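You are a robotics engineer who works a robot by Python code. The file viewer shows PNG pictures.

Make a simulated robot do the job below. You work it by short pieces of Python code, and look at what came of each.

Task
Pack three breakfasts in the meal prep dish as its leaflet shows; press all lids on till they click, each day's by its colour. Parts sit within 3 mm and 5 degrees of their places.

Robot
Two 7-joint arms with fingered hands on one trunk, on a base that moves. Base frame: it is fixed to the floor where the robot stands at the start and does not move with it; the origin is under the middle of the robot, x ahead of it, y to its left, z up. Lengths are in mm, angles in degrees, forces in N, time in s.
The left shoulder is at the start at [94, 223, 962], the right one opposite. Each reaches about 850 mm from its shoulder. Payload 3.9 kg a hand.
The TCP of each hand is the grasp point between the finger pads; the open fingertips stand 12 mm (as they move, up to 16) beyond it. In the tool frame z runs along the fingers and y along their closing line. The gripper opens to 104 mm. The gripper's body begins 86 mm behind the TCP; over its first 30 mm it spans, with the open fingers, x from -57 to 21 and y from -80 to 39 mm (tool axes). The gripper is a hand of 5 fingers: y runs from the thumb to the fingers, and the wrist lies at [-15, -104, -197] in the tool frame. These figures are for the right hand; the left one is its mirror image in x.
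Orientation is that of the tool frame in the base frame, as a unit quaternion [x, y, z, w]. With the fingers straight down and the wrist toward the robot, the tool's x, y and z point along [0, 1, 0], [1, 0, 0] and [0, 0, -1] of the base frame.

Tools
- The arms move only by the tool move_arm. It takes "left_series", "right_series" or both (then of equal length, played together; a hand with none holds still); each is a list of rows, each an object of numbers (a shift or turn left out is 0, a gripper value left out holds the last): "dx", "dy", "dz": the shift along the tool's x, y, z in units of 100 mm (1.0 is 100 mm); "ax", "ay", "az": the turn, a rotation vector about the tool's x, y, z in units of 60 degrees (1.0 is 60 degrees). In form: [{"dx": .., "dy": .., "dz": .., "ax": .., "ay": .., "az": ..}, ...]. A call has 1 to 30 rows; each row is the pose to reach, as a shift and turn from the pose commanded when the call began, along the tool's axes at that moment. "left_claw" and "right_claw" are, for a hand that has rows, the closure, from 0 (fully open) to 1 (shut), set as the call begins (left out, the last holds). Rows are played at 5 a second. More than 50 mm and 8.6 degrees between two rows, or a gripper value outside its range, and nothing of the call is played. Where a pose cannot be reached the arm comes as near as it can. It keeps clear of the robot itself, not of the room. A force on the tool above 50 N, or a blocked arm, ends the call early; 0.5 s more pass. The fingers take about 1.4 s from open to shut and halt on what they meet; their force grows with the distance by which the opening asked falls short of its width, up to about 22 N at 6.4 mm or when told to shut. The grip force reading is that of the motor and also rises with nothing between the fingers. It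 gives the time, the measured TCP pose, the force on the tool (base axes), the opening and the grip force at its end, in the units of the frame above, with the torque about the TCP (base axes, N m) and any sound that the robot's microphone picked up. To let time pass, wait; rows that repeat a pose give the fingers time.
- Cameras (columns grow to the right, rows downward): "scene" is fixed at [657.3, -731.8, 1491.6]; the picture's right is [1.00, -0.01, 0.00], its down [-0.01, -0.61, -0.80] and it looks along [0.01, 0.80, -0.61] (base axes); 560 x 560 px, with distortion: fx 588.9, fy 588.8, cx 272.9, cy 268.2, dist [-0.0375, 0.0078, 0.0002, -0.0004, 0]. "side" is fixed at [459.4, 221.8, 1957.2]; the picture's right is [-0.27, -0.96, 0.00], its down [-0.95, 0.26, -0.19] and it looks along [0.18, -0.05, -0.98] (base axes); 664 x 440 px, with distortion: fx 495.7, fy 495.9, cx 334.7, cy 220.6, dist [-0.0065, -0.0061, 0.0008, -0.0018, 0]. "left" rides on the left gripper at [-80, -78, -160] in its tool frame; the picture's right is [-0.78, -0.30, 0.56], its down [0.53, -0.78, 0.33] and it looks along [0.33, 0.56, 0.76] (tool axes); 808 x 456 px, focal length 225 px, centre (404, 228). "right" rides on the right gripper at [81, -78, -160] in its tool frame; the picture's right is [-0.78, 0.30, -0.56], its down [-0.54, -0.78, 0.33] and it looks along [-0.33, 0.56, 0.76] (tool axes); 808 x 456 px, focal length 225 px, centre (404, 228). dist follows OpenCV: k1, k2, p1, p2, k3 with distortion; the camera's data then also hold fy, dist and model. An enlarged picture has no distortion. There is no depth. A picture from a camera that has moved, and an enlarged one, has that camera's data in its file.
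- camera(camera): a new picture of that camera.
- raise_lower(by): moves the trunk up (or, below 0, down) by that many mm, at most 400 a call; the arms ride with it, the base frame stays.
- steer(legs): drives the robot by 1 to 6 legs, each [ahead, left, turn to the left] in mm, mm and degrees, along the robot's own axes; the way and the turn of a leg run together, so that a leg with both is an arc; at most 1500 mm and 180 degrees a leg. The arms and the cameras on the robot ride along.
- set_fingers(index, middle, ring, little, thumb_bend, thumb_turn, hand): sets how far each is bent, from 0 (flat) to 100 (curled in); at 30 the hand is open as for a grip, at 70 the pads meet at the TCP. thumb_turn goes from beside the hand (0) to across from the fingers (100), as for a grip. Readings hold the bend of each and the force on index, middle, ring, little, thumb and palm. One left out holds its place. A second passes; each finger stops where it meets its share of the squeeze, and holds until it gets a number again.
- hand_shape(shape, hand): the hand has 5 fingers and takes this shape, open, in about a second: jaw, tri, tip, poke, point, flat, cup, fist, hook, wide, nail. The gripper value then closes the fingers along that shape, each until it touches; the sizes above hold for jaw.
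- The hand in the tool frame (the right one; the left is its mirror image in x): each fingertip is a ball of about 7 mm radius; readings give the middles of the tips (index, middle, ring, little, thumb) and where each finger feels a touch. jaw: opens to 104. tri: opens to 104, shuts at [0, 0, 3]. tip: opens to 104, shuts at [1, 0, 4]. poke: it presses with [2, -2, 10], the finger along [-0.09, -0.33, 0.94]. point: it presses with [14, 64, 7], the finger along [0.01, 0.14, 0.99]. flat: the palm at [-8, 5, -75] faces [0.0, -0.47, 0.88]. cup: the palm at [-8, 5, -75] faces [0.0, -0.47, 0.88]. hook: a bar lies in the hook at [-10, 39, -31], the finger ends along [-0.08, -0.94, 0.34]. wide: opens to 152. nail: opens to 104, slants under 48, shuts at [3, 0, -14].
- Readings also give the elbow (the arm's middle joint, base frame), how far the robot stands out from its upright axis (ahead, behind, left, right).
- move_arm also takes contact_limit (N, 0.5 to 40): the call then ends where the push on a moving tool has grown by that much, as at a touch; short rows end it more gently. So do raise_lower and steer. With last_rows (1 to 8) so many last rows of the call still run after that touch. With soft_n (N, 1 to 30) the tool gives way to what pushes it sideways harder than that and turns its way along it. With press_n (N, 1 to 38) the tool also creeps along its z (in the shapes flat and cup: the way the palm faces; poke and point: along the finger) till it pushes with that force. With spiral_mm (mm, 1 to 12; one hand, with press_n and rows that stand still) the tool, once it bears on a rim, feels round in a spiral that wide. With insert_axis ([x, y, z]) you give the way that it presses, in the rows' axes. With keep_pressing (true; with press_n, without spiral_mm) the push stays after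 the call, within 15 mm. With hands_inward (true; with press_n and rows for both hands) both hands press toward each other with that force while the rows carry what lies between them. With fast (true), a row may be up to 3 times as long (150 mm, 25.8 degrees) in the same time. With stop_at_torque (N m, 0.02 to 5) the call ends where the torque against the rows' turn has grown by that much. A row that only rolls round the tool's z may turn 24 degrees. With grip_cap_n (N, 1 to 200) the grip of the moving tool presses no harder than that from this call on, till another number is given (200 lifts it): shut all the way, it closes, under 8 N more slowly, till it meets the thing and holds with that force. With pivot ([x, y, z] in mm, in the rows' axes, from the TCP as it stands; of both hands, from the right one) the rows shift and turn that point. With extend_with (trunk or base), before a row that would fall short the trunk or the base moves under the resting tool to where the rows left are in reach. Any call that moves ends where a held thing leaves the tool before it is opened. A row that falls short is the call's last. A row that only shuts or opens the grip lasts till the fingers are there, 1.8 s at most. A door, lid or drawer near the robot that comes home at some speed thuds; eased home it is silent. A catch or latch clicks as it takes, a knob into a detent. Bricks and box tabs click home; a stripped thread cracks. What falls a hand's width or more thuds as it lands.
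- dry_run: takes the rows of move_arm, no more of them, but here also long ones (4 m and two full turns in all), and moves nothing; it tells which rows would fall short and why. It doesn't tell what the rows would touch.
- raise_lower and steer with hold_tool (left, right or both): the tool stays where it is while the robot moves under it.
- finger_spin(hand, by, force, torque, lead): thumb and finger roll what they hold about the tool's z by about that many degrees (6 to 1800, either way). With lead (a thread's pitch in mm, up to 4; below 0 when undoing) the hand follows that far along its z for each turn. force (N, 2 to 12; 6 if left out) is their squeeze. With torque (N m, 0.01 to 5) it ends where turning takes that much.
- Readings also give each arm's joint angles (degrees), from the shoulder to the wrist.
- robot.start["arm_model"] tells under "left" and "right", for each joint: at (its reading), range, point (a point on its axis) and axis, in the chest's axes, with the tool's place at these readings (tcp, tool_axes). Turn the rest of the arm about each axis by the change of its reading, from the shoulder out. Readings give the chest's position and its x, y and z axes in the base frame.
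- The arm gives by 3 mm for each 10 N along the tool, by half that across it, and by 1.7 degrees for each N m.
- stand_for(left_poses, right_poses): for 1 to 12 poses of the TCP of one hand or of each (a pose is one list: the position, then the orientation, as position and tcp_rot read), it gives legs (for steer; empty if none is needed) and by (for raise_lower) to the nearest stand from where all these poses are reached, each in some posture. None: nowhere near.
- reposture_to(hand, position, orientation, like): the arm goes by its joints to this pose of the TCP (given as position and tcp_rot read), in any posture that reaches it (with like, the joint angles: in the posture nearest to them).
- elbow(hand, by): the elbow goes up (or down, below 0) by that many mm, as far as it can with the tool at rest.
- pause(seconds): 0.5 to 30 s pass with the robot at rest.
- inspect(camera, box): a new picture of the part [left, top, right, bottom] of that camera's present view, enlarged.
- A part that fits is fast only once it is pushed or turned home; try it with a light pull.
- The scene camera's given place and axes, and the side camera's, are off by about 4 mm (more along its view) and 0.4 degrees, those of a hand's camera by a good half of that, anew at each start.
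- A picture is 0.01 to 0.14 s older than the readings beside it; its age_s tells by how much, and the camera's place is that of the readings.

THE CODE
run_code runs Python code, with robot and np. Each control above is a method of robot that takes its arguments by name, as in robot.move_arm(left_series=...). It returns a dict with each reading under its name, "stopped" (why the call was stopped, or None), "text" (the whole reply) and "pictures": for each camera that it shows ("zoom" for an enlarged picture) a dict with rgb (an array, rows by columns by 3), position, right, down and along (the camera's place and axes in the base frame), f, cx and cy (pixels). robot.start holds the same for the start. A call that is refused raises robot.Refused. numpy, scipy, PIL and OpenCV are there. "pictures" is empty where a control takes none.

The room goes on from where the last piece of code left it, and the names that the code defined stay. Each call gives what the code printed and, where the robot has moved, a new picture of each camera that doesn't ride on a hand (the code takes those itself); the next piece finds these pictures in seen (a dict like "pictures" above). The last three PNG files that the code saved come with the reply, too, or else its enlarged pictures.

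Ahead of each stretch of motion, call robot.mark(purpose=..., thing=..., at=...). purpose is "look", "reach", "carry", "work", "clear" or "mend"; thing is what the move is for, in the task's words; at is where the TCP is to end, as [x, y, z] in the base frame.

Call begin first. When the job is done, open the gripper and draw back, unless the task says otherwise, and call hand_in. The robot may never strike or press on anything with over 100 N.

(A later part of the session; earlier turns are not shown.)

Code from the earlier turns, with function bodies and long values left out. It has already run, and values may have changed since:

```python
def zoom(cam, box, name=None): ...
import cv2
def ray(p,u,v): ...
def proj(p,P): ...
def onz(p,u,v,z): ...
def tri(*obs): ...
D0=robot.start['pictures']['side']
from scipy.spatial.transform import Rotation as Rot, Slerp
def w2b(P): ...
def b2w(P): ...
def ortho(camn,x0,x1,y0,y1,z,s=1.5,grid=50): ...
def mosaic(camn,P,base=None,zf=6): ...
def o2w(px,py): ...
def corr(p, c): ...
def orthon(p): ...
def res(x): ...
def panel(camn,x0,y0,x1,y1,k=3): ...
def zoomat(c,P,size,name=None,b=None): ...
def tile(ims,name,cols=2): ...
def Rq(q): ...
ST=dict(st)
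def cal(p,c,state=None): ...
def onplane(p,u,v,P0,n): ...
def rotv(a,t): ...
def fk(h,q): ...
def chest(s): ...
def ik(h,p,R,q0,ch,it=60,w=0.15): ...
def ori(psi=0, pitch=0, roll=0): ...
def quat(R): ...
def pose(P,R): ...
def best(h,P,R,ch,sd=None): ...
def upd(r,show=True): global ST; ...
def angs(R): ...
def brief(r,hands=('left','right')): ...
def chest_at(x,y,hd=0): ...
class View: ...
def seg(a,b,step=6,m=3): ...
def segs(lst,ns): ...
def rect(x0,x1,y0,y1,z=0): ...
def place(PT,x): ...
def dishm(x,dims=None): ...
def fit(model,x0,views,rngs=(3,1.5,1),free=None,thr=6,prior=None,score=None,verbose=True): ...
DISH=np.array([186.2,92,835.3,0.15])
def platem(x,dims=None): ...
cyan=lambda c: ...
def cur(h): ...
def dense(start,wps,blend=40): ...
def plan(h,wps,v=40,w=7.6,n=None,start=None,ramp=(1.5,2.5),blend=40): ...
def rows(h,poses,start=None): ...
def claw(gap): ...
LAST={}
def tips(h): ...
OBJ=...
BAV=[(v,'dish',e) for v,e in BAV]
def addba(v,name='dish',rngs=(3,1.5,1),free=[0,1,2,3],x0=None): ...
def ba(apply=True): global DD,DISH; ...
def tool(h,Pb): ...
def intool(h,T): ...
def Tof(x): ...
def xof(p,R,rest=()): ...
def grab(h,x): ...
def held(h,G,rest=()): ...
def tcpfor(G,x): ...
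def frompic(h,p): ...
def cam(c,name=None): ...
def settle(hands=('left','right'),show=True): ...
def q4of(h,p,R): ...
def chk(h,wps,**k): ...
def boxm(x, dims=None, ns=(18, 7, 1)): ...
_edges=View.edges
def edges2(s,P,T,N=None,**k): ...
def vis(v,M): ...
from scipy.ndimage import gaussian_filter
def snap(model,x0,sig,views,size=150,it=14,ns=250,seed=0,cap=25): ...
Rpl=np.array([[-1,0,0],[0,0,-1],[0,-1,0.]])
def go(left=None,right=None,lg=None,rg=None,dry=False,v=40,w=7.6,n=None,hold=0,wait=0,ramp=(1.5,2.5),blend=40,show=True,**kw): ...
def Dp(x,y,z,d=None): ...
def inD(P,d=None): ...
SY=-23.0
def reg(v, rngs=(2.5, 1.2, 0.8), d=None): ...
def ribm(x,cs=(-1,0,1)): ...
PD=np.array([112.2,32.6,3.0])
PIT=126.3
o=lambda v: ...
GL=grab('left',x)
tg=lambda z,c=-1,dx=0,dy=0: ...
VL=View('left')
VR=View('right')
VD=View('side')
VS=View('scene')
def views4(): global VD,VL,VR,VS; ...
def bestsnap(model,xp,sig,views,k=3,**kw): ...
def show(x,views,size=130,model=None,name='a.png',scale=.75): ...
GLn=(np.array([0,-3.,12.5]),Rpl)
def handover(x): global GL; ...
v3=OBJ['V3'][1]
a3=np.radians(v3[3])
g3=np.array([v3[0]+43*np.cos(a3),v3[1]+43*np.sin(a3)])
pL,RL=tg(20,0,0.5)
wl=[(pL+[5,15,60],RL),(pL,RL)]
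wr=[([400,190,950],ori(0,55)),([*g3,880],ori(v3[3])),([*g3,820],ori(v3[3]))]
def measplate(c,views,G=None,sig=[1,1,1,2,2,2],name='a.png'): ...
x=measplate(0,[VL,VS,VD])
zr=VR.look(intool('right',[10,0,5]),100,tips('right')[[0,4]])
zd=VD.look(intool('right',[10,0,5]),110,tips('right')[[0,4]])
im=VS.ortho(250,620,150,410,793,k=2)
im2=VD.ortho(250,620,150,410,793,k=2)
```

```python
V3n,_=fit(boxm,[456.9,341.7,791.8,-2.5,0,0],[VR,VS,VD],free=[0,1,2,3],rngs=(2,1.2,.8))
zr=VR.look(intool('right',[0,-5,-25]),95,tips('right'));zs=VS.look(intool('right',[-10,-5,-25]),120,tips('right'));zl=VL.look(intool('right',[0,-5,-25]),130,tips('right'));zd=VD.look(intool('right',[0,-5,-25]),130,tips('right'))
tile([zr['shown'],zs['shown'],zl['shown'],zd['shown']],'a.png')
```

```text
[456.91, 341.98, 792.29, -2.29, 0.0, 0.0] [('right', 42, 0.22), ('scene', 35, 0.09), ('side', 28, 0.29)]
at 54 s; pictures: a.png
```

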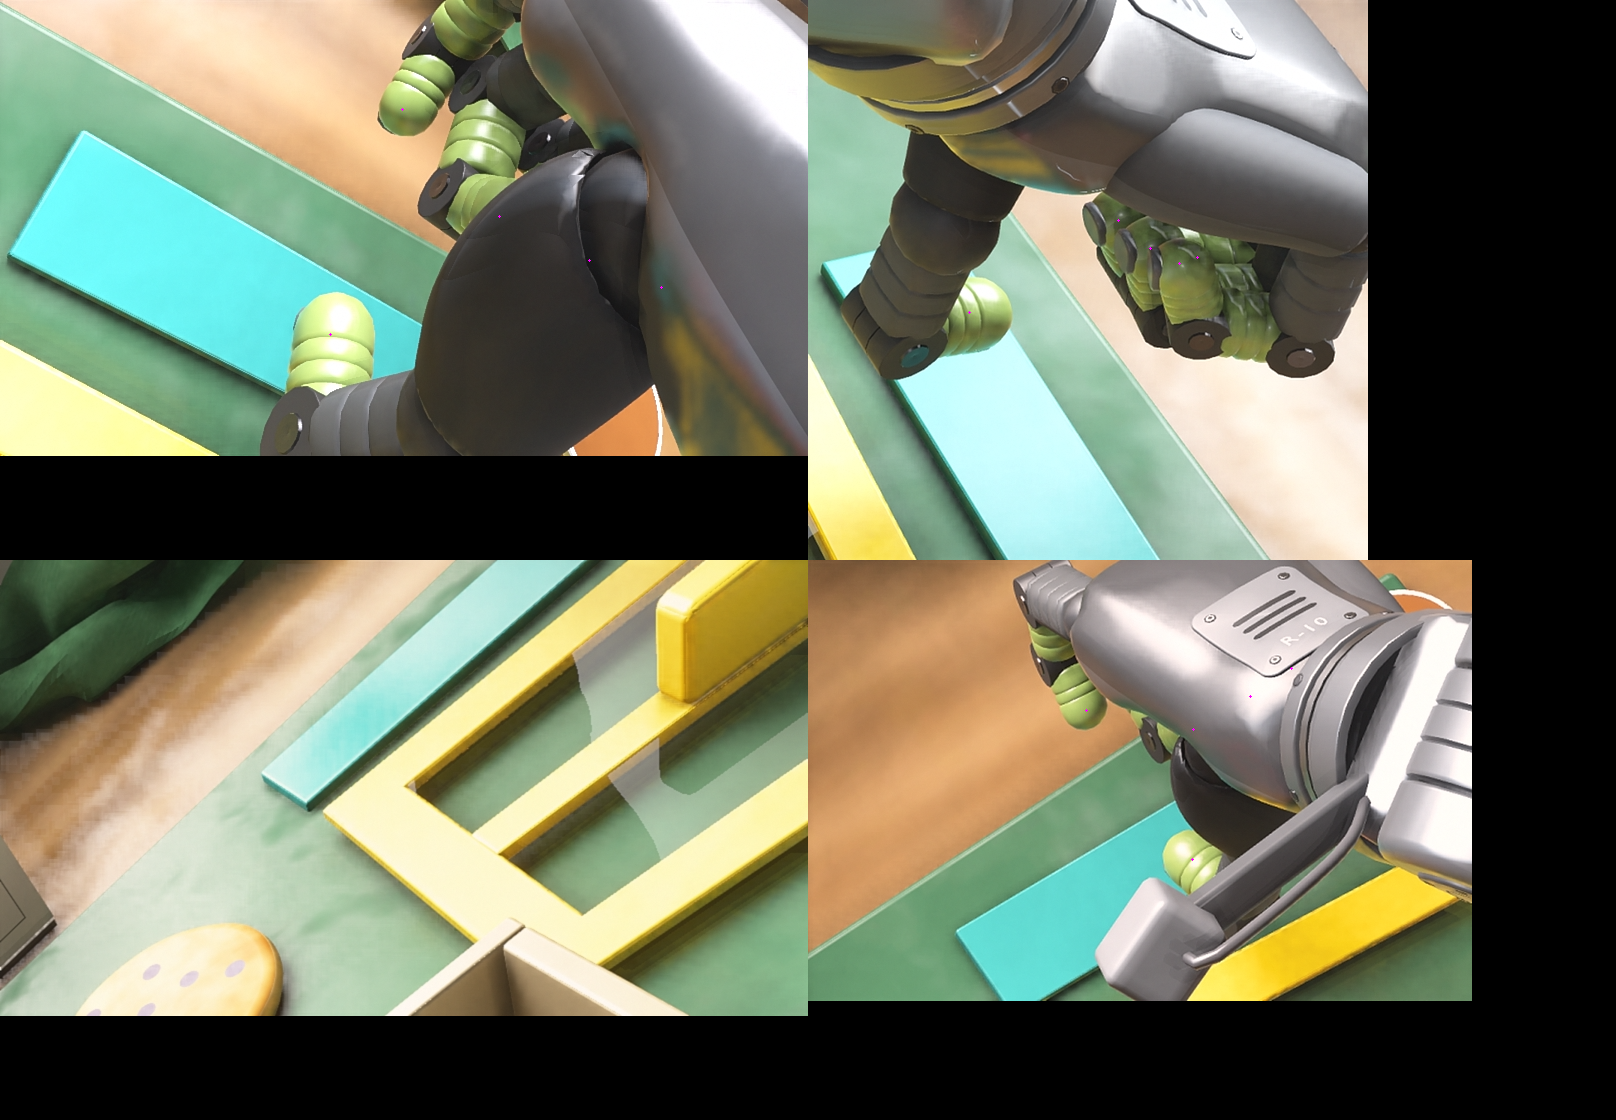

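```python
R=Rq(ST['right_tcp_rot']);p0=np.array(ST['right_position'])
def onx(z,px,x): return tool('right',onplane(z,*px,p0+R[:,0]*x,R[:,0]))
print('thumb IP',onx(zr,(289,432),6),onx(zs,(108,356),-10))
X,e=tri((zr,333,318),(zs,176,305));print('thumb ball',tool('right',X),e)
X,e=tri((zr,417,42),(zd,229,112));print('index DIP',tool('right',X),e)
X,e=tri((zr,404,112),(zd,274,150));print('index ball',tool('right',X),e)
X,e=tri((zr,441,189),(zd,343,186));print('mid DIP',tool('right',X),e)
print('little PIP',onx(zs,(494,356),-52),'DIP',onx(zs,(390,342),-48))
```

```text
thumb IP [  6.  -50.2 -22.1] [-10.  -47.1 -18.1]
thumb ball [  1.  -25.3 -15.4] [0.5, 0.5]
index DIP [  6.2  44.2 -18.1] [1.5, 1.5]
index ball [ -0.1  28.7 -12.7] [0.9, 0.9]
mid DIP [ -1.    1.  -36.4] [0.7, 0.7]
little PIP [-52.   16.2 -43.1] DIP [-48.   -7.1 -50.6]
at 54 s; pictures: none, as the robot has not moved
```

```python
def raw(h,poses,gap=None,show=True,**kw):
    a={h+'_series':rows(h,poses)}
    if gap is not None: a[h+'_claw']=claw(gap)
    r=robot.move_arm(**a,**kw);upd(r,False)
    if show: brief(r,[h])
    o='right' if h=='left' else 'left'
    extra=[l for l in r['text'].split('\n') if l.split(':')[0] not in robot.start and 'joints allow' not in l and not l.startswith(o+'_') and not l.startswith('stopped')]
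    if extra: print('  >>',extra)
    return r
x=measplate(0,[VL,VD],sig=[.7,.7,2,1,1,1],name='b.png')
zl=VL.look(Dp(56,-23,5),55,vis(VL,boxm(x)));zd=VD.look(Dp(0,-23,5),125,vis(VD,boxm(x)))
tile([zl['shown'],zd['shown']],'a.png')
for p in [(345,50),(372,67),(400,63),(425,57)]: print('cloth',b2w(onz(cal(D0,'side'),*p,795)))
```

```text
[35, 36]
[184.88, 69.15, 854.36, -0.43, -0.93, 88.8] [('left', 31, 0.08), ('side', 29, 0.21)]
pred [-0.9  1.3 21. ] [ 0.  -0.1 89.9] meas [-0.8  0.7 18.6] [-0.5 -0.9 88.8]
cloth [382.9 592.7 795. ]
cloth [412.7 515.1 795. ]
cloth [477.9 484.  795. ]
cloth [540.3 461.5 795. ]
at 54 s; pictures: b.png, a.png
```

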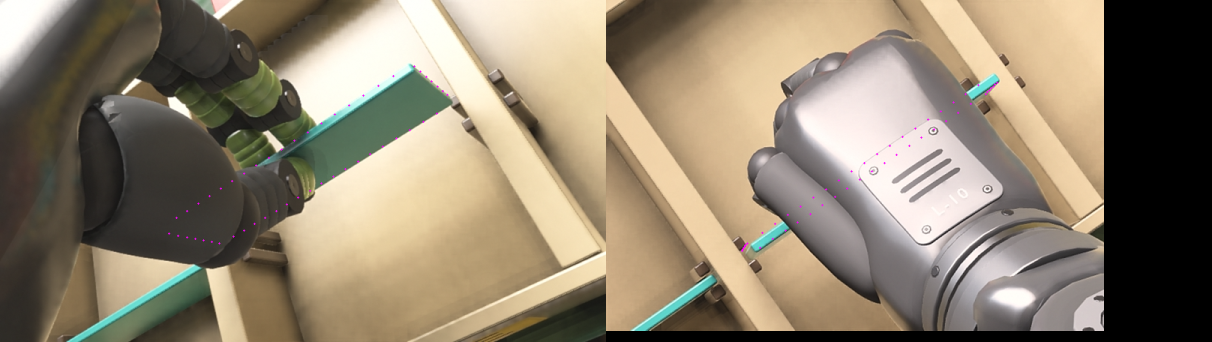

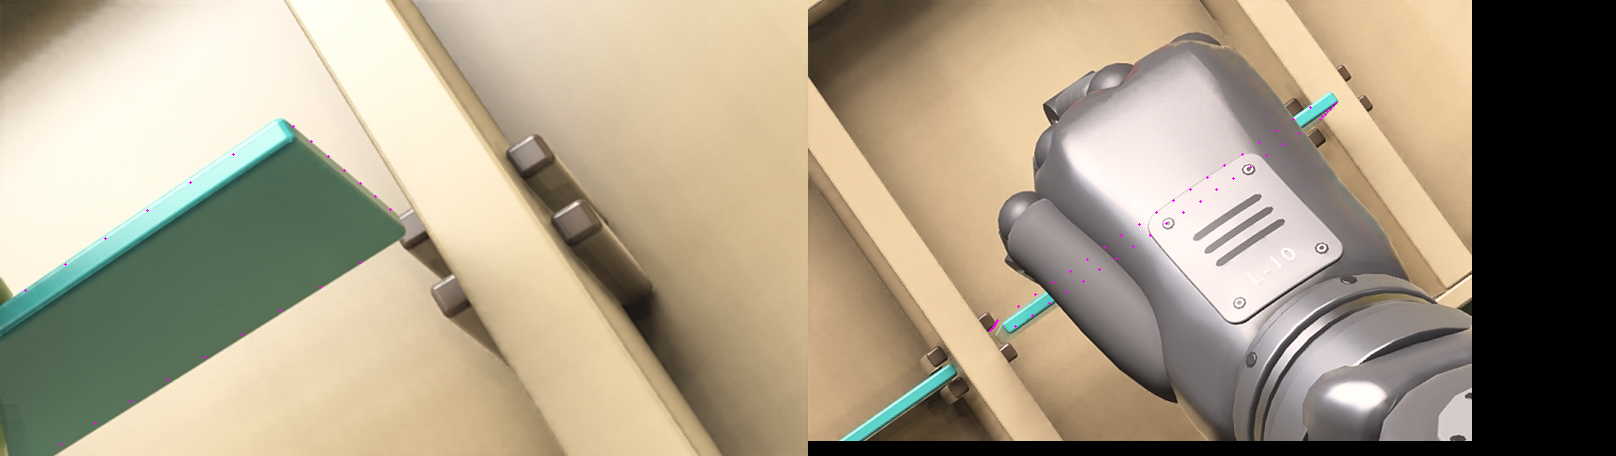

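```python
X,e=tri((zl,286,127),(zd,525,99));print(inD(b2w(X))-[0,SY,0],e)
print(inD(b2w(onz(zd,199,329,X[2])))-[0,SY,0])
def boxv(views):
    # box model whose edges count wherever one of their faces is seen
    def m(x):
        P,T,N=boxm(x);return P,T,N
    return m
def facing(N,V,allv):
    d=np.einsum('nij,nj->ni',N,V/np.linalg.norm(V,axis=1)[:,None]);return (d.max(1)>0) if allv else (d[:,0]*d[:,1]<0)
ALLV=True
def edges2(s,P,T,N=None,**k):
    e=_edges(s,P,T,**k)
    if N is not None: e['ok']&=facing(N,b2w(s.cp()['position'])-P,ALLV)
    return e
View.edges=edges2
def vis(v,M): return M[0] if len(M)<3 else M[0][facing(M[2],b2w(v.cp()['position'])-M[0],ALLV)]
import inspect as _i
def snap(model,x0,sig,views,size=150,it=15,ns=300,seed=0,cap=20):
    x0=np.array(x0,float);sig=np.array(list(sig)+[0]*(len(x0)-len(sig)),float);M=model(x0);D=[]
    for v in views:
        key=(tuple(np.round(M[0].mean(0))),size)
        if getattr(v,'key',None)!=key: v.key=key;v.zz=v.look(M[0].mean(0),size)
        z=v.zz;mmpp=((w2b(M[0].mean(0))-z['position'])@z['along'])/z['f']
        u=proj(z,w2b(M[0]));t=proj(z,w2b(M[0]+M[1]))-u;n=np.stack([-t[:,1],t[:,0]],1);n/=np.linalg.norm(n,axis=1)[:,None]
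        m=np.ones(len(u),bool) if len(M)<3 else facing(M[2],b2w(z['position'])-M[0],ALLV)
        G=[]
        for s in(1.0,.55,.3):
            s=max(s/mmpp,.8);im=z['rgb'].astype(np.float32)
            G.append((gaussian_filter(im,(s,s,0),order=(0,1,0))*s*2.5,gaussian_filter(im,(s,s,0),order=(1,0,0))*s*2.5))
        D.append((z,n[m],m,G))
    rs=np.random.RandomState(seed);mu=x0.copy();C=np.diag(sig**2)
    for k in range(it):
        X=rs.multivariate_normal(mu,C,ns);X[0]=mu;P=np.array([model(x)[0] for x in X]);S=np.zeros(ns)
        for z,n,m,G in D:
            u=np.round(proj(z,w2b(P[:,m]))).astype(int);H,W=z['rgb'].shape[:2]
            ok=(u[...,0]>=0)&(u[...,0]<W)&(u[...,1]>=0)&(u[...,1]<H);a=np.clip(u[...,0],0,W-1);b=np.clip(u[...,1],0,H-1)
            gx,gy=G[min(2,k*3//it)];gx=gx[b,a];gy=gy[b,a]
            gn=np.linalg.norm(gx*n[:,0,None]+gy*n[:,1,None],axis=-1);gt=np.linalg.norm(-gx*n[:,1,None]+gy*n[:,0,None],axis=-1)
            g=np.maximum(gn-1.5*gt,0);S+=(ok*g/(g+cap)).sum(1)
        S-=.15*(((X-x0)/np.where(sig>0,sig,1))**2).sum(1)
        e=X[np.argsort(-S)[:ns//10]];mu=e.mean(0);C=.7*np.cov(e.T)+.3*C*.6
    return mu,S.max()
_bx={}
def boxm(x,dims=None,ns=(28,9,1)):
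    key=tuple(PD if dims is None else dims)
    if key not in _bx:
        a,b,c=np.array(key)/2;L=[];N=[];n=[]
        for s in(-1,1):
            for t in(-1,1):
                L+=[((-a,s*b,t*c),(a,s*b,t*c)),((s*a,-b,t*c),(s*a,b,t*c))];n+=[ns[0],ns[1]]
                N+=[[(0,s,0),(0,0,t)]]*ns[0]+[[(s,0,0),(0,0,t)]]*ns[1]
                L+=[((s*a,t*b,-c),(s*a,t*b,c))];n+=[3];N+=[[(s,0,0),(0,t,0)]]*3
        P,T=segs(L,n);_bx[key]=P,T,np.array(N,float)
    P,T,N=_bx[key];R=Rot.from_euler('ZYX',x[3:6],degrees=True).as_matrix()
    return P@R.T+np.array(x[:3]),T@R.T,N@R.T
x=measplate(0,[VL,VD,VS],sig=[1,1,2,1.5,1.5,1.5],name='b.png')
zl=VL.look(Dp(56,-23,5),55,vis(VL,boxm(x)));zd=VD.look(Dp(0,-23,5),125,vis(VD,boxm(x)))
tile([zl['shown'],zd['shown']],'b.png')
```

```text
[54.8  0.4 37. ] [0.2, 0.2]
[-56.9  -0.4  37. ]
[114, 114]
[185.25, 69.15, 855.13, 0.48, -0.58, 90.26] [('left', 64, 0.26), ('side', 62, 0.18), ('scene', 71, 0.11)]
pred [-0.9  1.3 21. ] [ 0.  -0.1 89.9] meas [-0.5  0.7 19.3] [ 0.4 -0.6 90.3]
at 54 s; pictures: b.png
```

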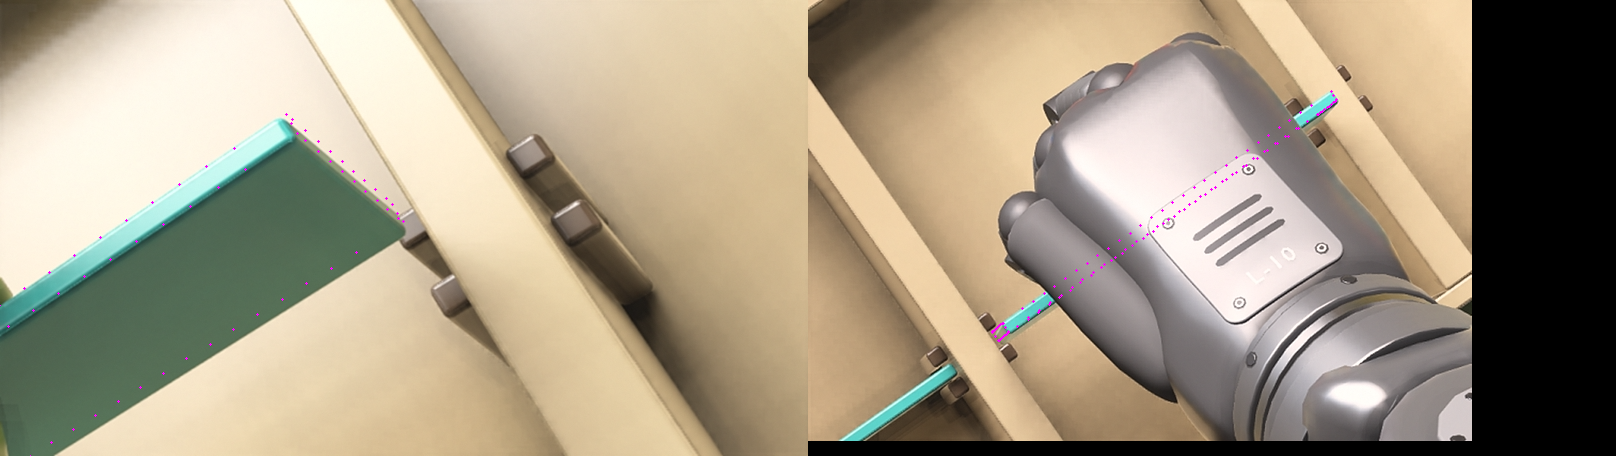

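```python
x=np.r_[Dp(-.9,SY,19.8),DISH[3]+.4,-.7,88.5]
GL=grab('left',x)
def insert(c,dx=.2,dy=0):
    robot.mark(purpose='work',thing="divider into its slot",at=list(w2b(tg(-23.7,c)[0])))
    zs=[19.5,19,16,11,6,1,-4,-9,-14,-18,-21.5,-24,-26]
    r=raw('left',[tg(z,c,dx,dy) for z in zs],contact_limit=4)
    settle(['left'],False);print('depth',inD(held('left',GL))-[c*PIT,SY,0])
insert(0)
VL=View('left');VD=View('side')
tile([VL.look(Dp(30,-23,-15),100)['shown'],VD.look(Dp(0,-23,-10),130)['shown']],'a.png')
```

```text
t 56.2 stopped: stopped in row 9 (left hand): the force on the tool changed by as much as was asked; the commanded pose now lies on the row's line, as far along as the tool got {}
  left [186.7  68.3 845. ] [-1.4  4.   1.9] F [-0.7  0.4  0.8] gap 0.1 grip 14.7 ff [8.9, 6.4, 0.0, 0.0, 15.0, 0.0] q [  88   13 -109  119   38  -90  111]
  >> ['left_touch: [[-8.0, 1.4, 4.4], [9.8, -0.2, 3.2], -, -, [0.0, -4.4, 3.3]]']
depth [-0.9 -1.5 -3.3]
at 56 s; pictures: scene, side, a.png
```

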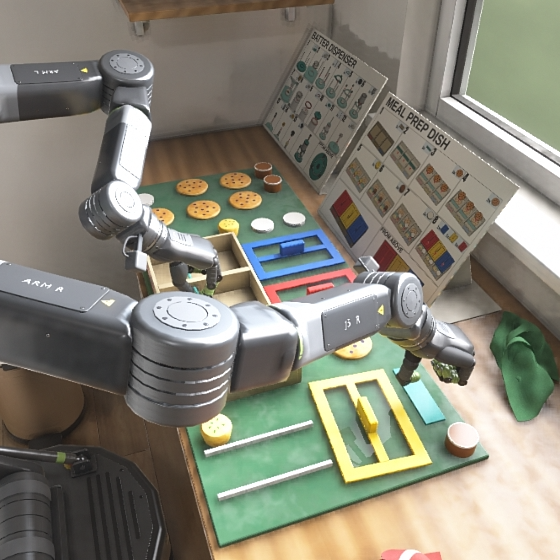

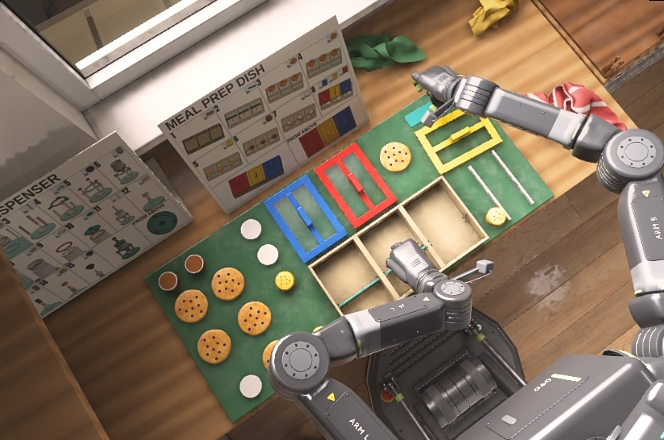

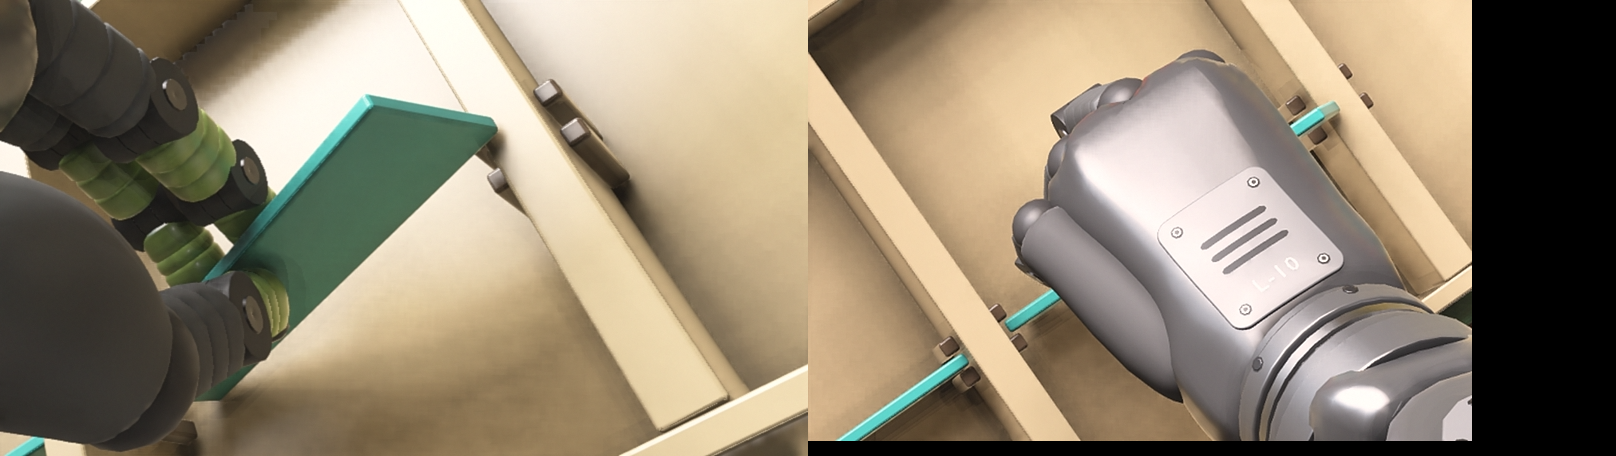

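```python
VS=View('scene');VR=View('right');reg(VL)
xp=np.r_[Dp(-1,SY-1,-2),0,-20,89]
x=bestsnap(boxm,xp,[2,1.5,3,2,4,3],[VL,VD,VS],k=3,size=130)
x,_=fit(boxm,x,[VL,VD,VS],rngs=(1,.7),prior=[.2]*6);print(inD(x)-[0,SY,0]);show(x,[VL,VD,VS],125)
GL=grab('left',x);print(GL[0],Rot.from_matrix(Rpl.T@GL[1]).as_euler('ZYX',degrees=True))
Rm=Rot.from_euler('ZYX',x[3:6],degrees=True).as_matrix()
for s in(-1,1):
    for t in(-1,1): print(s,t,inD(x[:3]+Rm@[s*56.2,t*16.3,0])-[0,SY,0])
print(tg(19,0),angs(tg(19,0)[1]));chk('left',[tg(19,0),tg(-24,0)])
```

```text
reg left [ 0.8  0.3 -0.8] [0.0, 0.03, -0.02] 152 0.13
[121, 124, 123]
[189.06, 67.93, 832.33, -0.71, -21.84, 88.75] [('left', 91, 0.08), ('side', 67, 0.23), ('scene', 48, 0.11)]
[ 3.3 -0.6 -3.5]
[-4.1 -1.1 12.6] [23.6  2.3 -4.5]
-1 -1 [-42.8  -0.2 -39.5]
-1 1 [-54.9   0.6  -9.2]
1 -1 [61.6 -1.8  2.3]
1 1 [49.4 -0.9 32.6]
(array([187. ,  68.5, 868. ]), array([[-0.3,  1. , -0. ],
       [ 0.9,  0.3,  0.4],
       [ 0.4,  0.1, -0.9]])) [-0.2  4.9 23.7]
left [(118, 23), (115, 18), (111, 14), (107, 11), (106, 12), (105, 13)] [  90   -2 -114  105   47 -102  104] elbow [ -19.8   23.7 1121.9]
at 56 s; pictures: a.png
```

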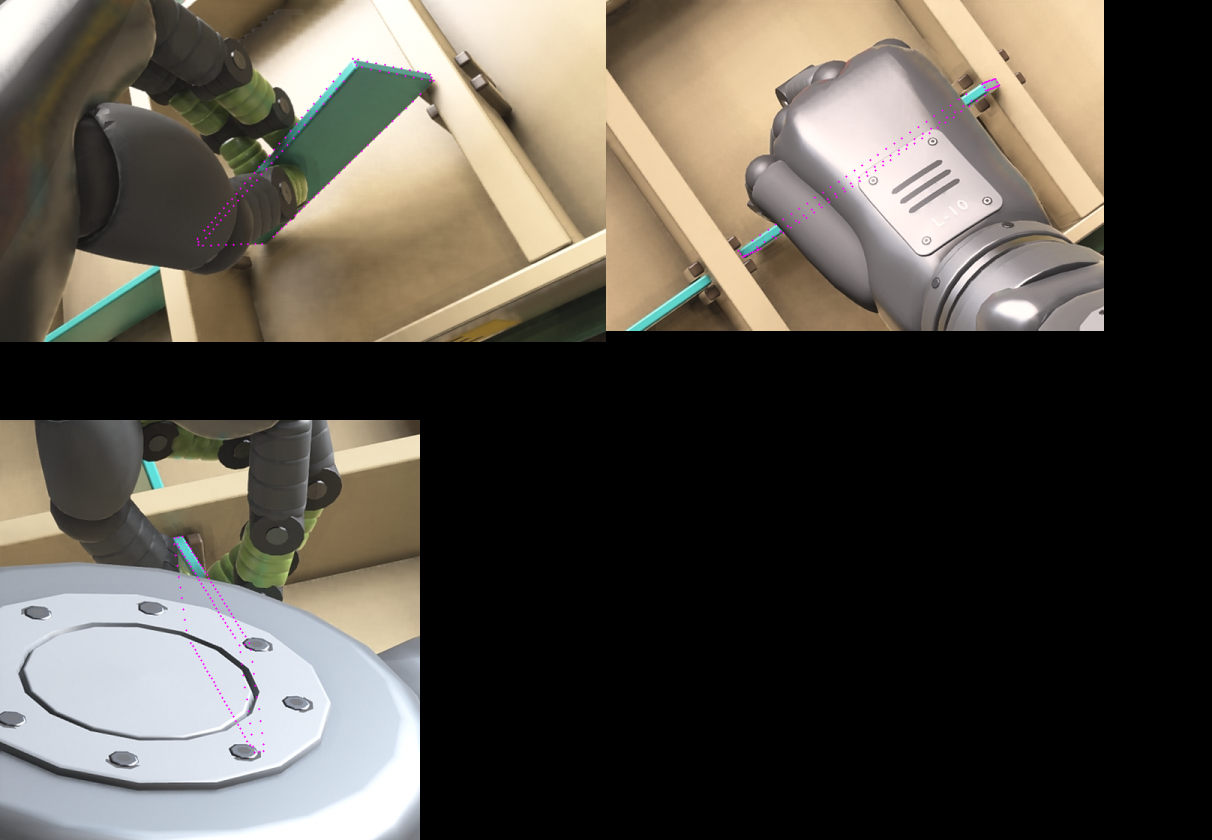

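```python
def byRB(c,rx,rz,tilt,dy=0,lean=90):
    Rm=Rot.from_euler('ZYX',[DISH[3],tilt,lean],degrees=True).as_matrix()
    return tcpfor(GL,np.r_[Dp(c*PIT+rx,SY+dy,rz)-Rm@[56.2,-16.3,0],DISH[3],tilt,lean])
ps=[byRB(0,61.6,3.5,-20,-.5,89),byRB(0,61.3,3.5,-17,-.3,89.5),byRB(0,60.5,3.5,-13.5),byRB(0,59,3.5,-10),byRB(0,58,3.2,-7),byRB(0,57,3,-4.5),byRB(0,56.5,3,-3.5)]
robot.mark(purpose='mend',thing="level Tuesday's divider",at=list(w2b(ps[-1][0])))
raw('left',ps,contact_limit=5)
settle(['left']);views4();reg(VL)
x=measplate(0,[VL,VD,VS],sig=[1,1,1.5,1.5,2,1.5],name='b.png')
def corners(x,c):
    Rm=Rot.from_euler('ZYX',x[3:6],degrees=True).as_matrix()
    return np.array([inD(x[:3]+Rm@[s*56.2,t*16.3,0])-[c*PIT,SY,0] for s in(-1,1) for t in(-1,1)])
print(corners(x,0))
def gapview(x,c):
    cr=corners(x,c)[2];z=cr[2]
    im=VL.ortho(DISH[0]+c*PIT+45,DISH[0]+c*PIT+70,DISH[1]+SY-12,DISH[1]+SY+12,DISH[2],k=20)
    for i in range(0,26): cv2.line(im,(i*20,0),(i*20,14 if i%5 else 28),(255,0,255),1)
    im2=VD.ortho(DISH[0]+c*PIT-70,DISH[0]+c*PIT-45,DISH[1]+SY-12,DISH[1]+SY+12,DISH[2],k=20)
    for i in range(0,26): cv2.line(im2,(i*20,0),(i*20,14 if i%5 else 28),(255,0,255),1)
    print('camera slope',(inD(b2w(VL.cp()['position']))-[c*PIT+56,SY,0]),(inD(b2w(VD.cp()['position']))-[c*PIT-56,SY,0]))
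    tile([im2,im],'a.png')
gapview(x,0)
```

```text
t 58.3 stopped: None {}
  left [186.5  68.1 862.9] [-0.   5.2 20.1] F [-0.3 -1.  -0.2] gap 0.1 grip 14.8 ff [8.5, 6.5, 0.0, 0.0, 15.1, 0.0] q [  92    1 -109  111   48 -104  104]
  >> ['left_touch: [[-7.1, 0.6, 3.5], [10.0, -0.1, 3.7], -, -, [-0.2, -3.9, 3.7]]']
  settled left [185.6  68.7 863.9] [-0.   5.1 20.3]
reg left [ 0.5 -0.1 -0.1] [-0.04, -0.01, -0.08] 169 0.11
[120, 122]
[185.13, 67.86, 851.95, -0.6, -1.36, 89.73] [('left', 88, 0.1), ('side', 70, 0.21), ('scene', 64, 0.19)]
pred [-0.7  0.2 14.8] [ 0.2 -3.4 90.2] meas [-0.6 -0.6 16.2] [-0.7 -1.4 89.7]
[[-56.4   0.   -1.5]
 [-57.2   0.2  31.1]
 [ 56.   -1.4   1.2]
 [ 55.2  -1.3  33.8]]
camera slope [ 72.  -91.9 143.1] [-141.3  -16.9 1119.2]
at 58 s; pictures: scene, side, b.png, a.png
```

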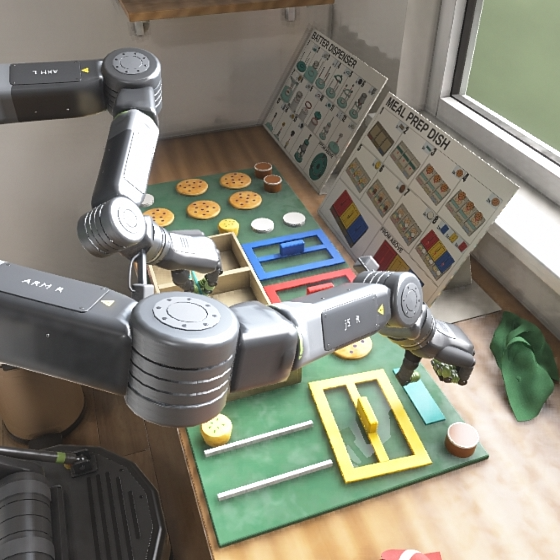

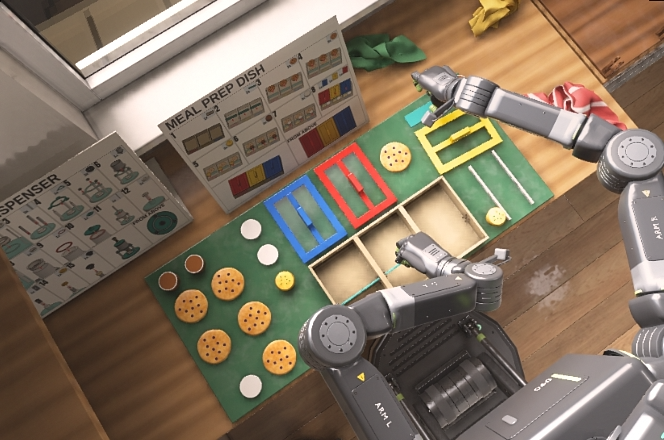

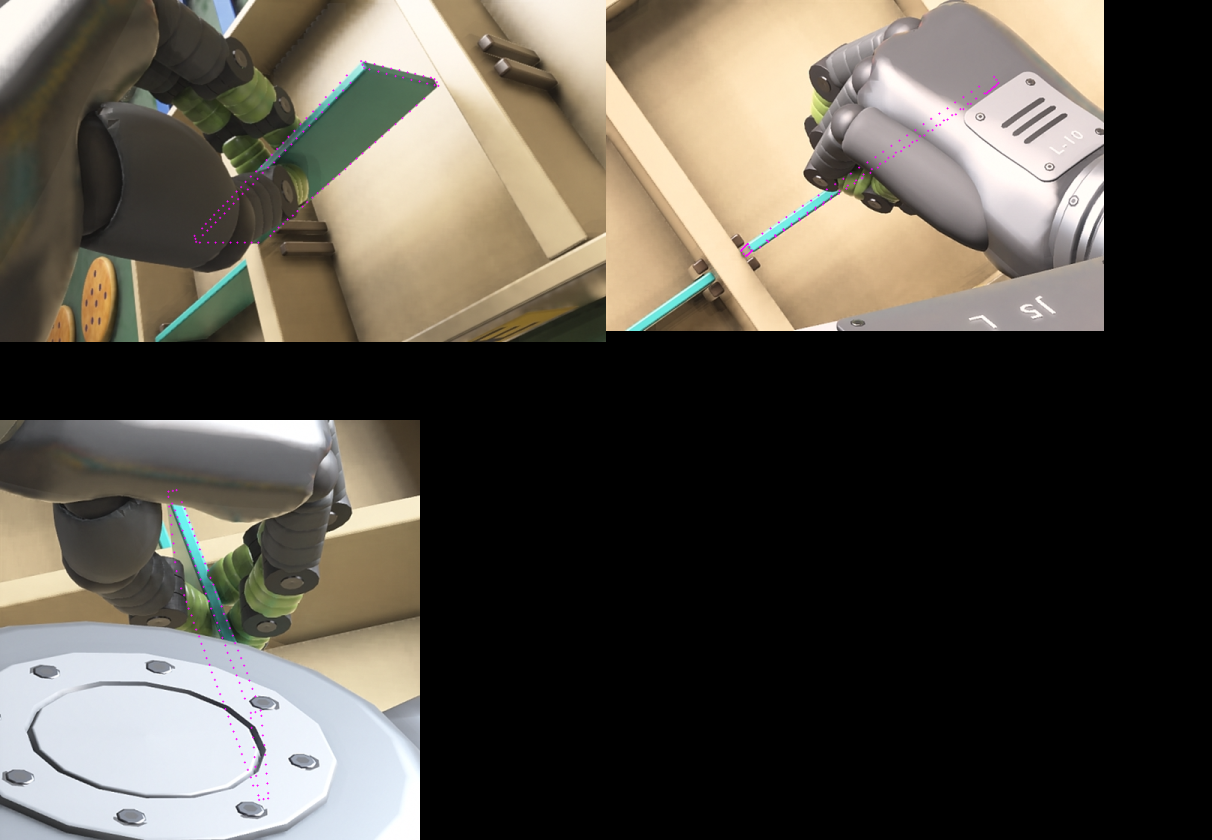

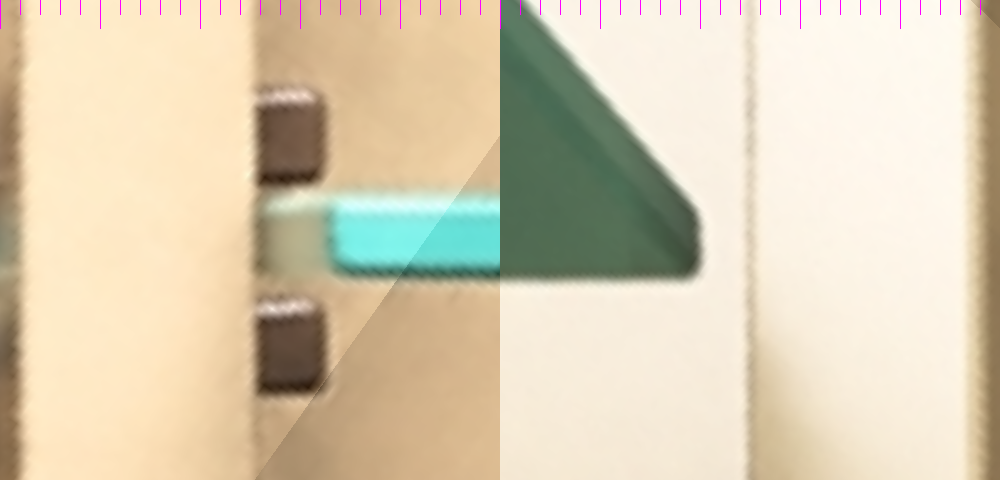

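```python
PD=np.array([112.3,32.5,3.5])
x[1]+=.2
GL=grab('left',x)
tgt=lambda z,c,dx=0,dy=0,tilt=0,yaw=0:tcpfor(GL,np.r_[Dp(c*PIT+dx,SY+dy,z),DISH[3]+yaw,tilt,90])
robot.mark(purpose='work',thing="divider into Tuesday's slot",at=list(w2b(tgt(-23.7,0)[0])))
raw('left',[tgt(z,0,-.3,0,t) for z,t in[(15.5,-1.3),(13.5,-1.1),(11.5,-.9),(10,-.7),(10,-.7)]],contact_limit=3)
settle(['left']);views4();reg(VL)
x=measplate(0,[VL,VD,VS],sig=[.7,.7,1.5,1,2,1.5],name='b.png');print(corners(x,0))
def gapview(x,c):
    ims=[]
    for v,s,z in((VD,-1,0),(VL,1,0),(VD,1,0)):
        cx=Dp(c*PIT+s*57.5,SY,0)
        im=v.ortho(cx[0]-12.5,cx[0]+12.5,cx[1]-10,cx[1]+10,DISH[2]+z,k=16).copy()
        for i in range(0,26): cv2.line(im,(i*16,0),(i*16,8 if i%5 else 16),(255,0,255),1)
        cv2.line(im,(0,160),(30,160),(255,0,255),1);cv2.line(im,(370,160),(400,160),(255,0,255),1)
        ims.append(im);print(v.c,'camera at',inD(b2w(v.cp()['position']))-[c*PIT+s*56,SY,0])
    tile(ims,'a.png',cols=3)
gapview(x,0)
```

```text
t 59.5 stopped: None {}
  left [186.9  69.9 859.2] [ 0.4  5.2 20.8] F [-0.9 -0.1 -0.4] gap 0.1 grip 15.0 ff [8.6, 6.5, 0.0, 0.1, 15.1, 0.0] q [  92    1 -110  109   48 -104  104]
  >> ['left_touch: [[-6.8, 0.0, 4.0], [10.3, -0.1, 3.6], -, -, [0.4, -4.3, 3.5]]']
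  settled left [186.1  71.8 858.5] [ 0.3  5.1 20.9]
reg left [ 0.6 -0.8 -0. ] [-0.08, -0.01, 0.01] 169 0.19
[122, 118]
[185.16, 69.63, 847.44, -0.03, -0.6, 90.11] [('left', 80, 0.12), ('side', 79, 0.21), ('scene', 62, 0.22)]
pred [-0.2  2.7 10.8] [-0.2 -0.8 89.7] meas [-0.6  1.1 11.6] [-0.2 -0.6 90.1]
[[-56.6   1.3  -5.2]
 [-56.9   1.3  27.4]
 [ 55.8   1.   -4.1]
 [ 55.5   1.   28.5]]
side camera at [-141.3  -16.9 1119.2]
left camera at [ 74.3 -88.6 136.5]
side camera at [-253.3  -16.9 1119.2]
at 60 s; pictures: scene, side, b.png, a.png
```

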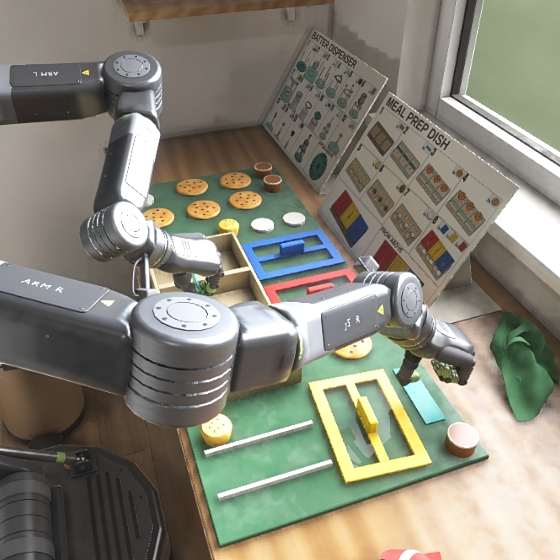

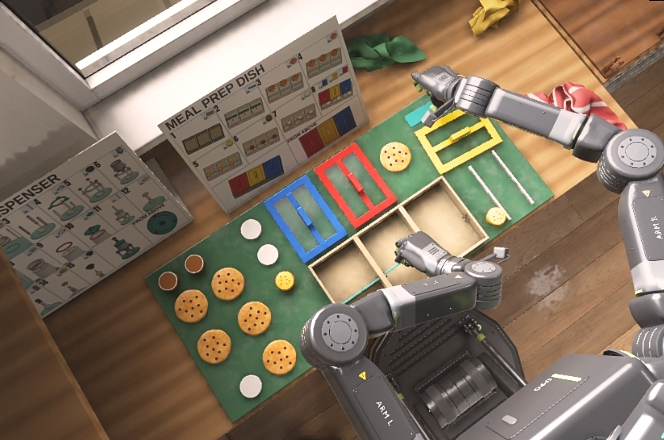

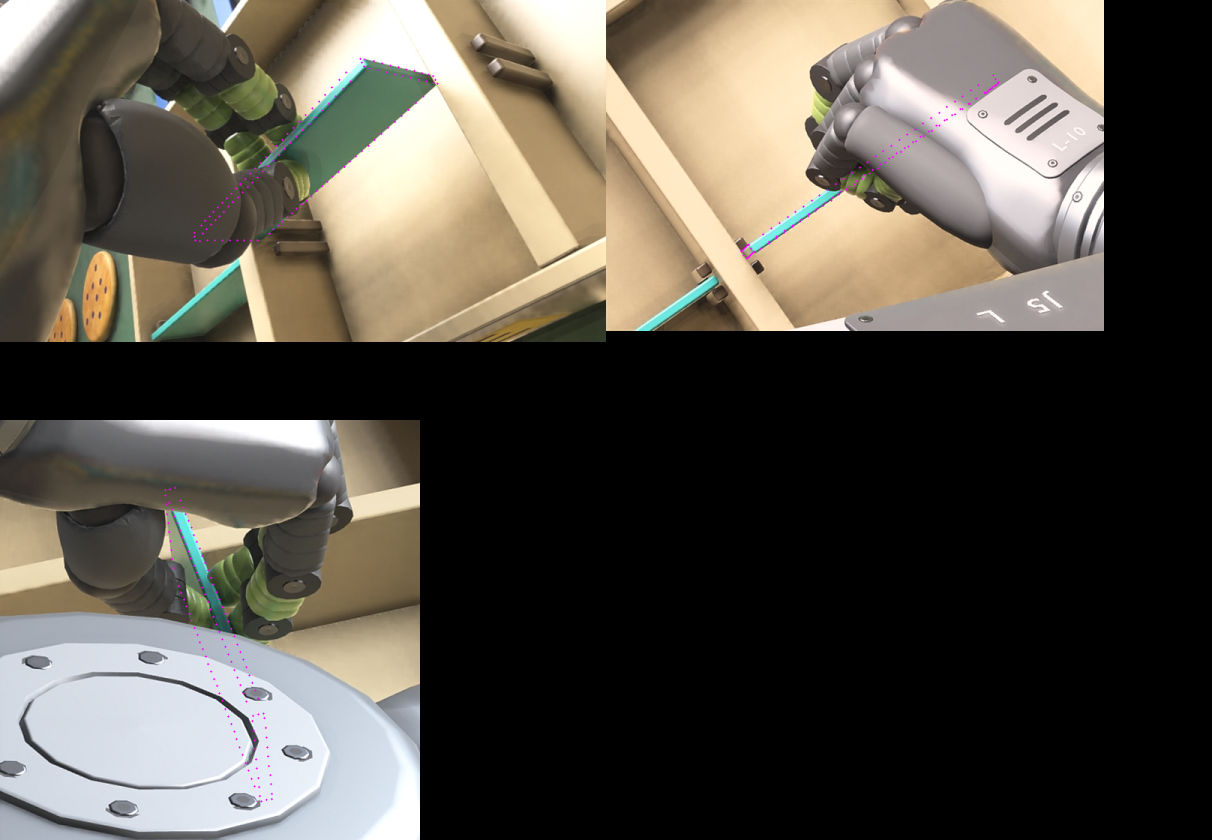

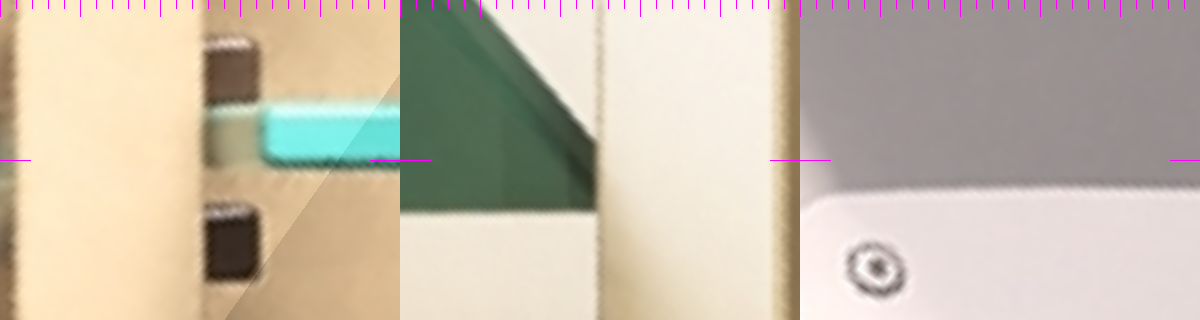

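```python
GL=grab('left',x)
raw('left',[tgt(z,0,-.2,0,t) for z,t in[(11,-.6),(10,-.5),(8,-.5),(5.5,-.5),(3,-.5),(2,-.5)]],contact_limit=2.5)
settle(['left']);views4();reg(VL)
x=measplate(0,[VL,VD,VS],sig=[.7,.7,1.5,1,2.5,1.5],name='b.png');print(corners(x,0))
gapview(x,0)
```

```text
t 61.2 stopped: None {}
  left [186.8  68.3 849.5] [ 1.   5.3 20.9] F [-0.6 -0.2  0.8] gap 0.1 grip 14.6 ff [8.1, 6.5, 0.0, 0.1, 14.1, 0.1] q [  91    0 -110  109   47 -104  104]
  >> ['left_touch: [[-7.8, -0.2, 4.2], [8.8, 0.8, 3.8], -, -, [0.6, -3.5, 3.1]]']
  settled left [187.2  68.1 848.7] [ 0.9  5.1 20.9]
reg left [-0.3  0.5 -0.4] [-0.01, -0.01, -0.03] 164 0.11
[119, 119]
[185.62, 67.2, 837.3, -0.57, -1.29, 89.72] [('left', 85, 0.17), ('side', 88, 0.23), ('scene', 64, 0.22)]
pred [ 0.6 -2.7  1.8] [ 0.6 -0.6 90.1] meas [-0.1 -1.3  1.5] [-0.7 -1.3 89.7]
[[-55.9  -0.7 -16.1]
 [-56.6  -0.5  16.5]
 [ 56.5  -2.1 -13.5]
 [ 55.7  -1.9  19.1]]
side camera at [-141.3  -16.9 1119.2]
left camera at [ 75.5 -89.7 126.4]
side camera at [-253.3  -16.9 1119.2]
at 61 s; pictures: scene, side, b.png, a.png
```

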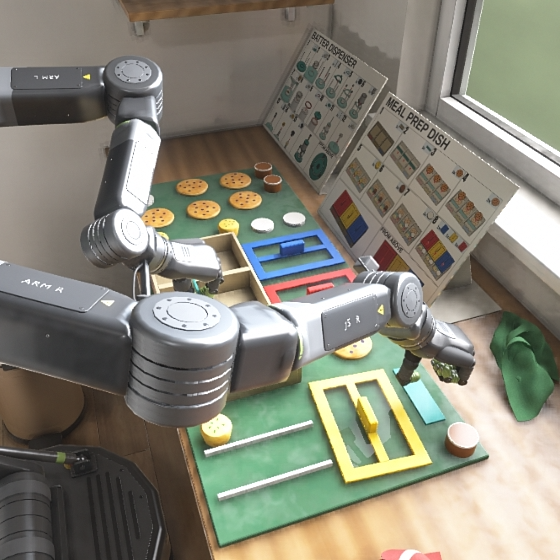

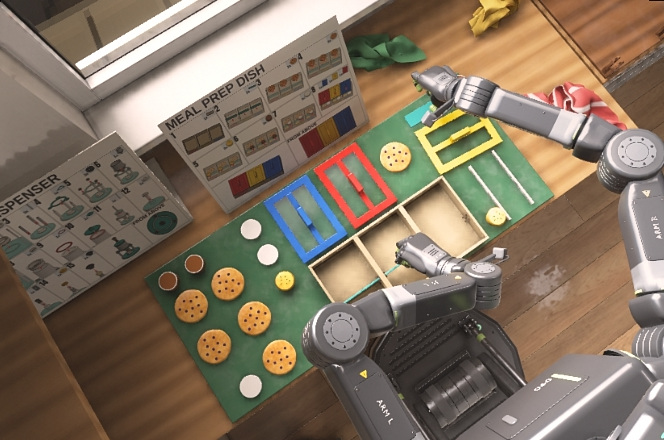

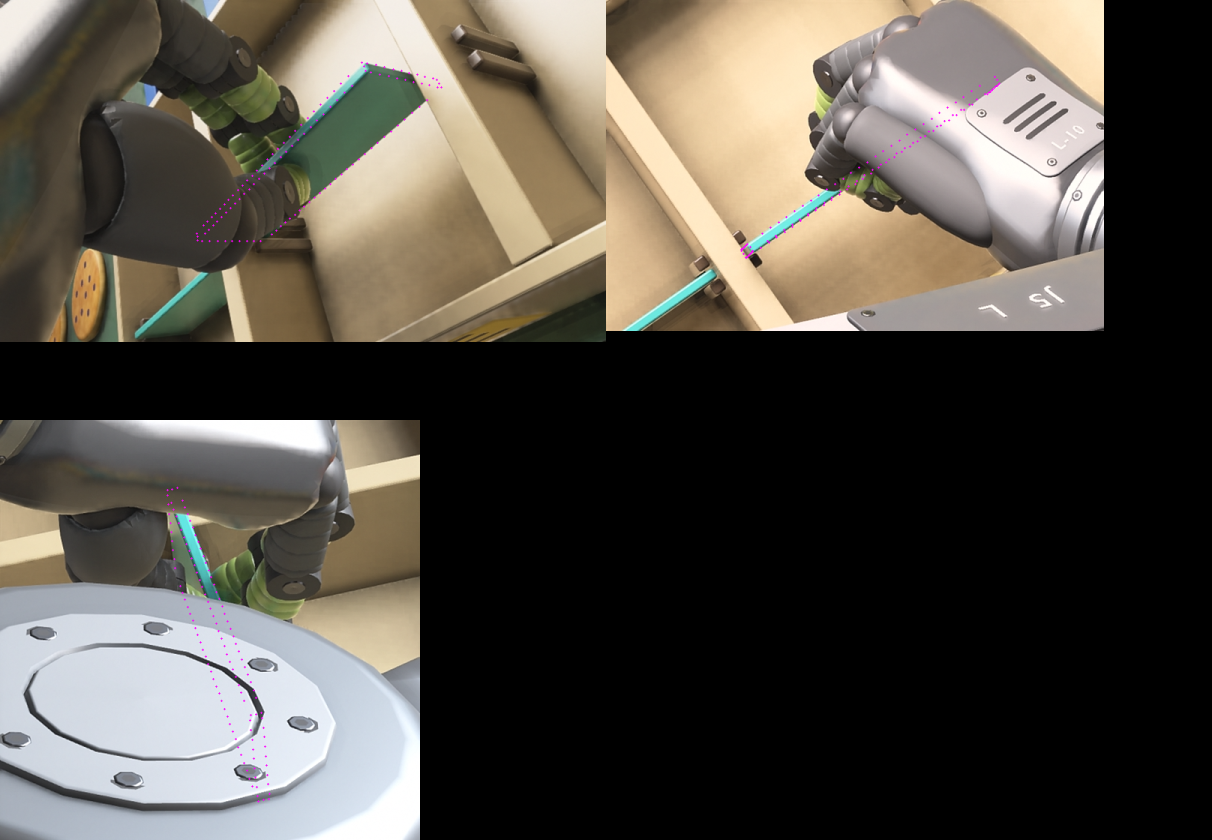

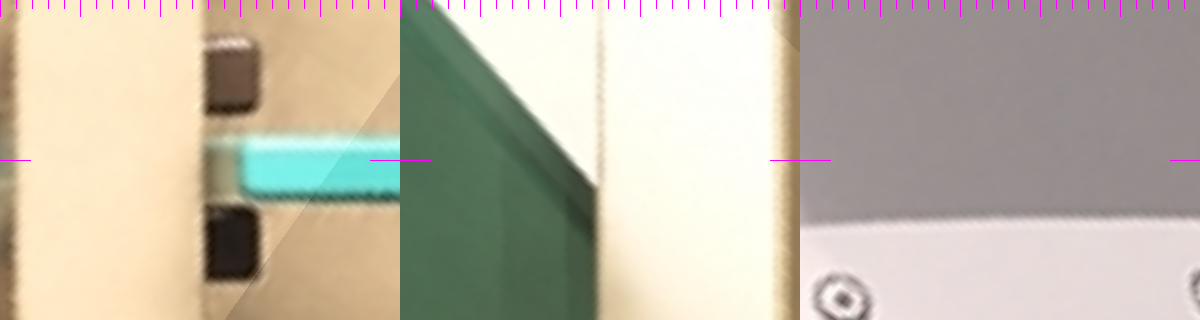

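```python
p,R=cur('left')
raw('left',[(p+[0,.5,-d],R) for d in(2,6,11,16,20,23,25.5,27.5)],contact_limit=3.5)
settle(['left']);VL=View('left');VD=View('side');VS=View('scene');reg(VL)
print(cur('left')[0]-p)
x=measplate(0,[VL,VD],G=grab('left',x+np.r_[cur('left')[0]-p,0,0,0]),sig=[.7,.7,1.5,1,2,1.5],name='b.png');print(corners(x,0))
```

```text
t 63.5 stopped: stopped in row 8 (left hand): the force on the tool changed by as much as was asked; the commanded pose now lies on the row's line, as far along as the tool got {}
  left [189.5  69.2 825.6] [ 0.8  5.2 20.7] F [-0.7  0.3  2.2] gap 0.1 grip 14.2 ff [8.0, 6.9, 0.0, 0.0, 15.2, 0.0] q [  88    0 -112  106   45 -103  105]
  >> ['left_touch: [[-7.9, -0.1, 3.7], [10.1, 0.0, 2.9], -, -, [1.2, -3.6, 3.1]]']
  settled left [188.2  69.7 825.3] [ 0.8  5.1 20.8]
reg left [ 0.2 -0.3 -0.9] [0.01, 0.05, 0.02] 151 0.19
[  1.    1.7 -23.4]
[72, 73]
[190.02, 68.29, 812.25, -0.73, -0.7, 90.74] [('left', 68, 0.26), ('side', 83, 0.13)]
pred [  0.9   0.4 -21.9] [-0.6 -1.3 89.7] meas [  4.3  -0.2 -23.5] [-0.9 -0.7 90.7]
[[-51.7   0.8 -40.5]
 [-52.1   0.4  -7.9]
 [ 60.7  -0.8 -39.2]
 [ 60.3  -1.3  -6.6]]
at 63 s; pictures: scene, side, b.png
```

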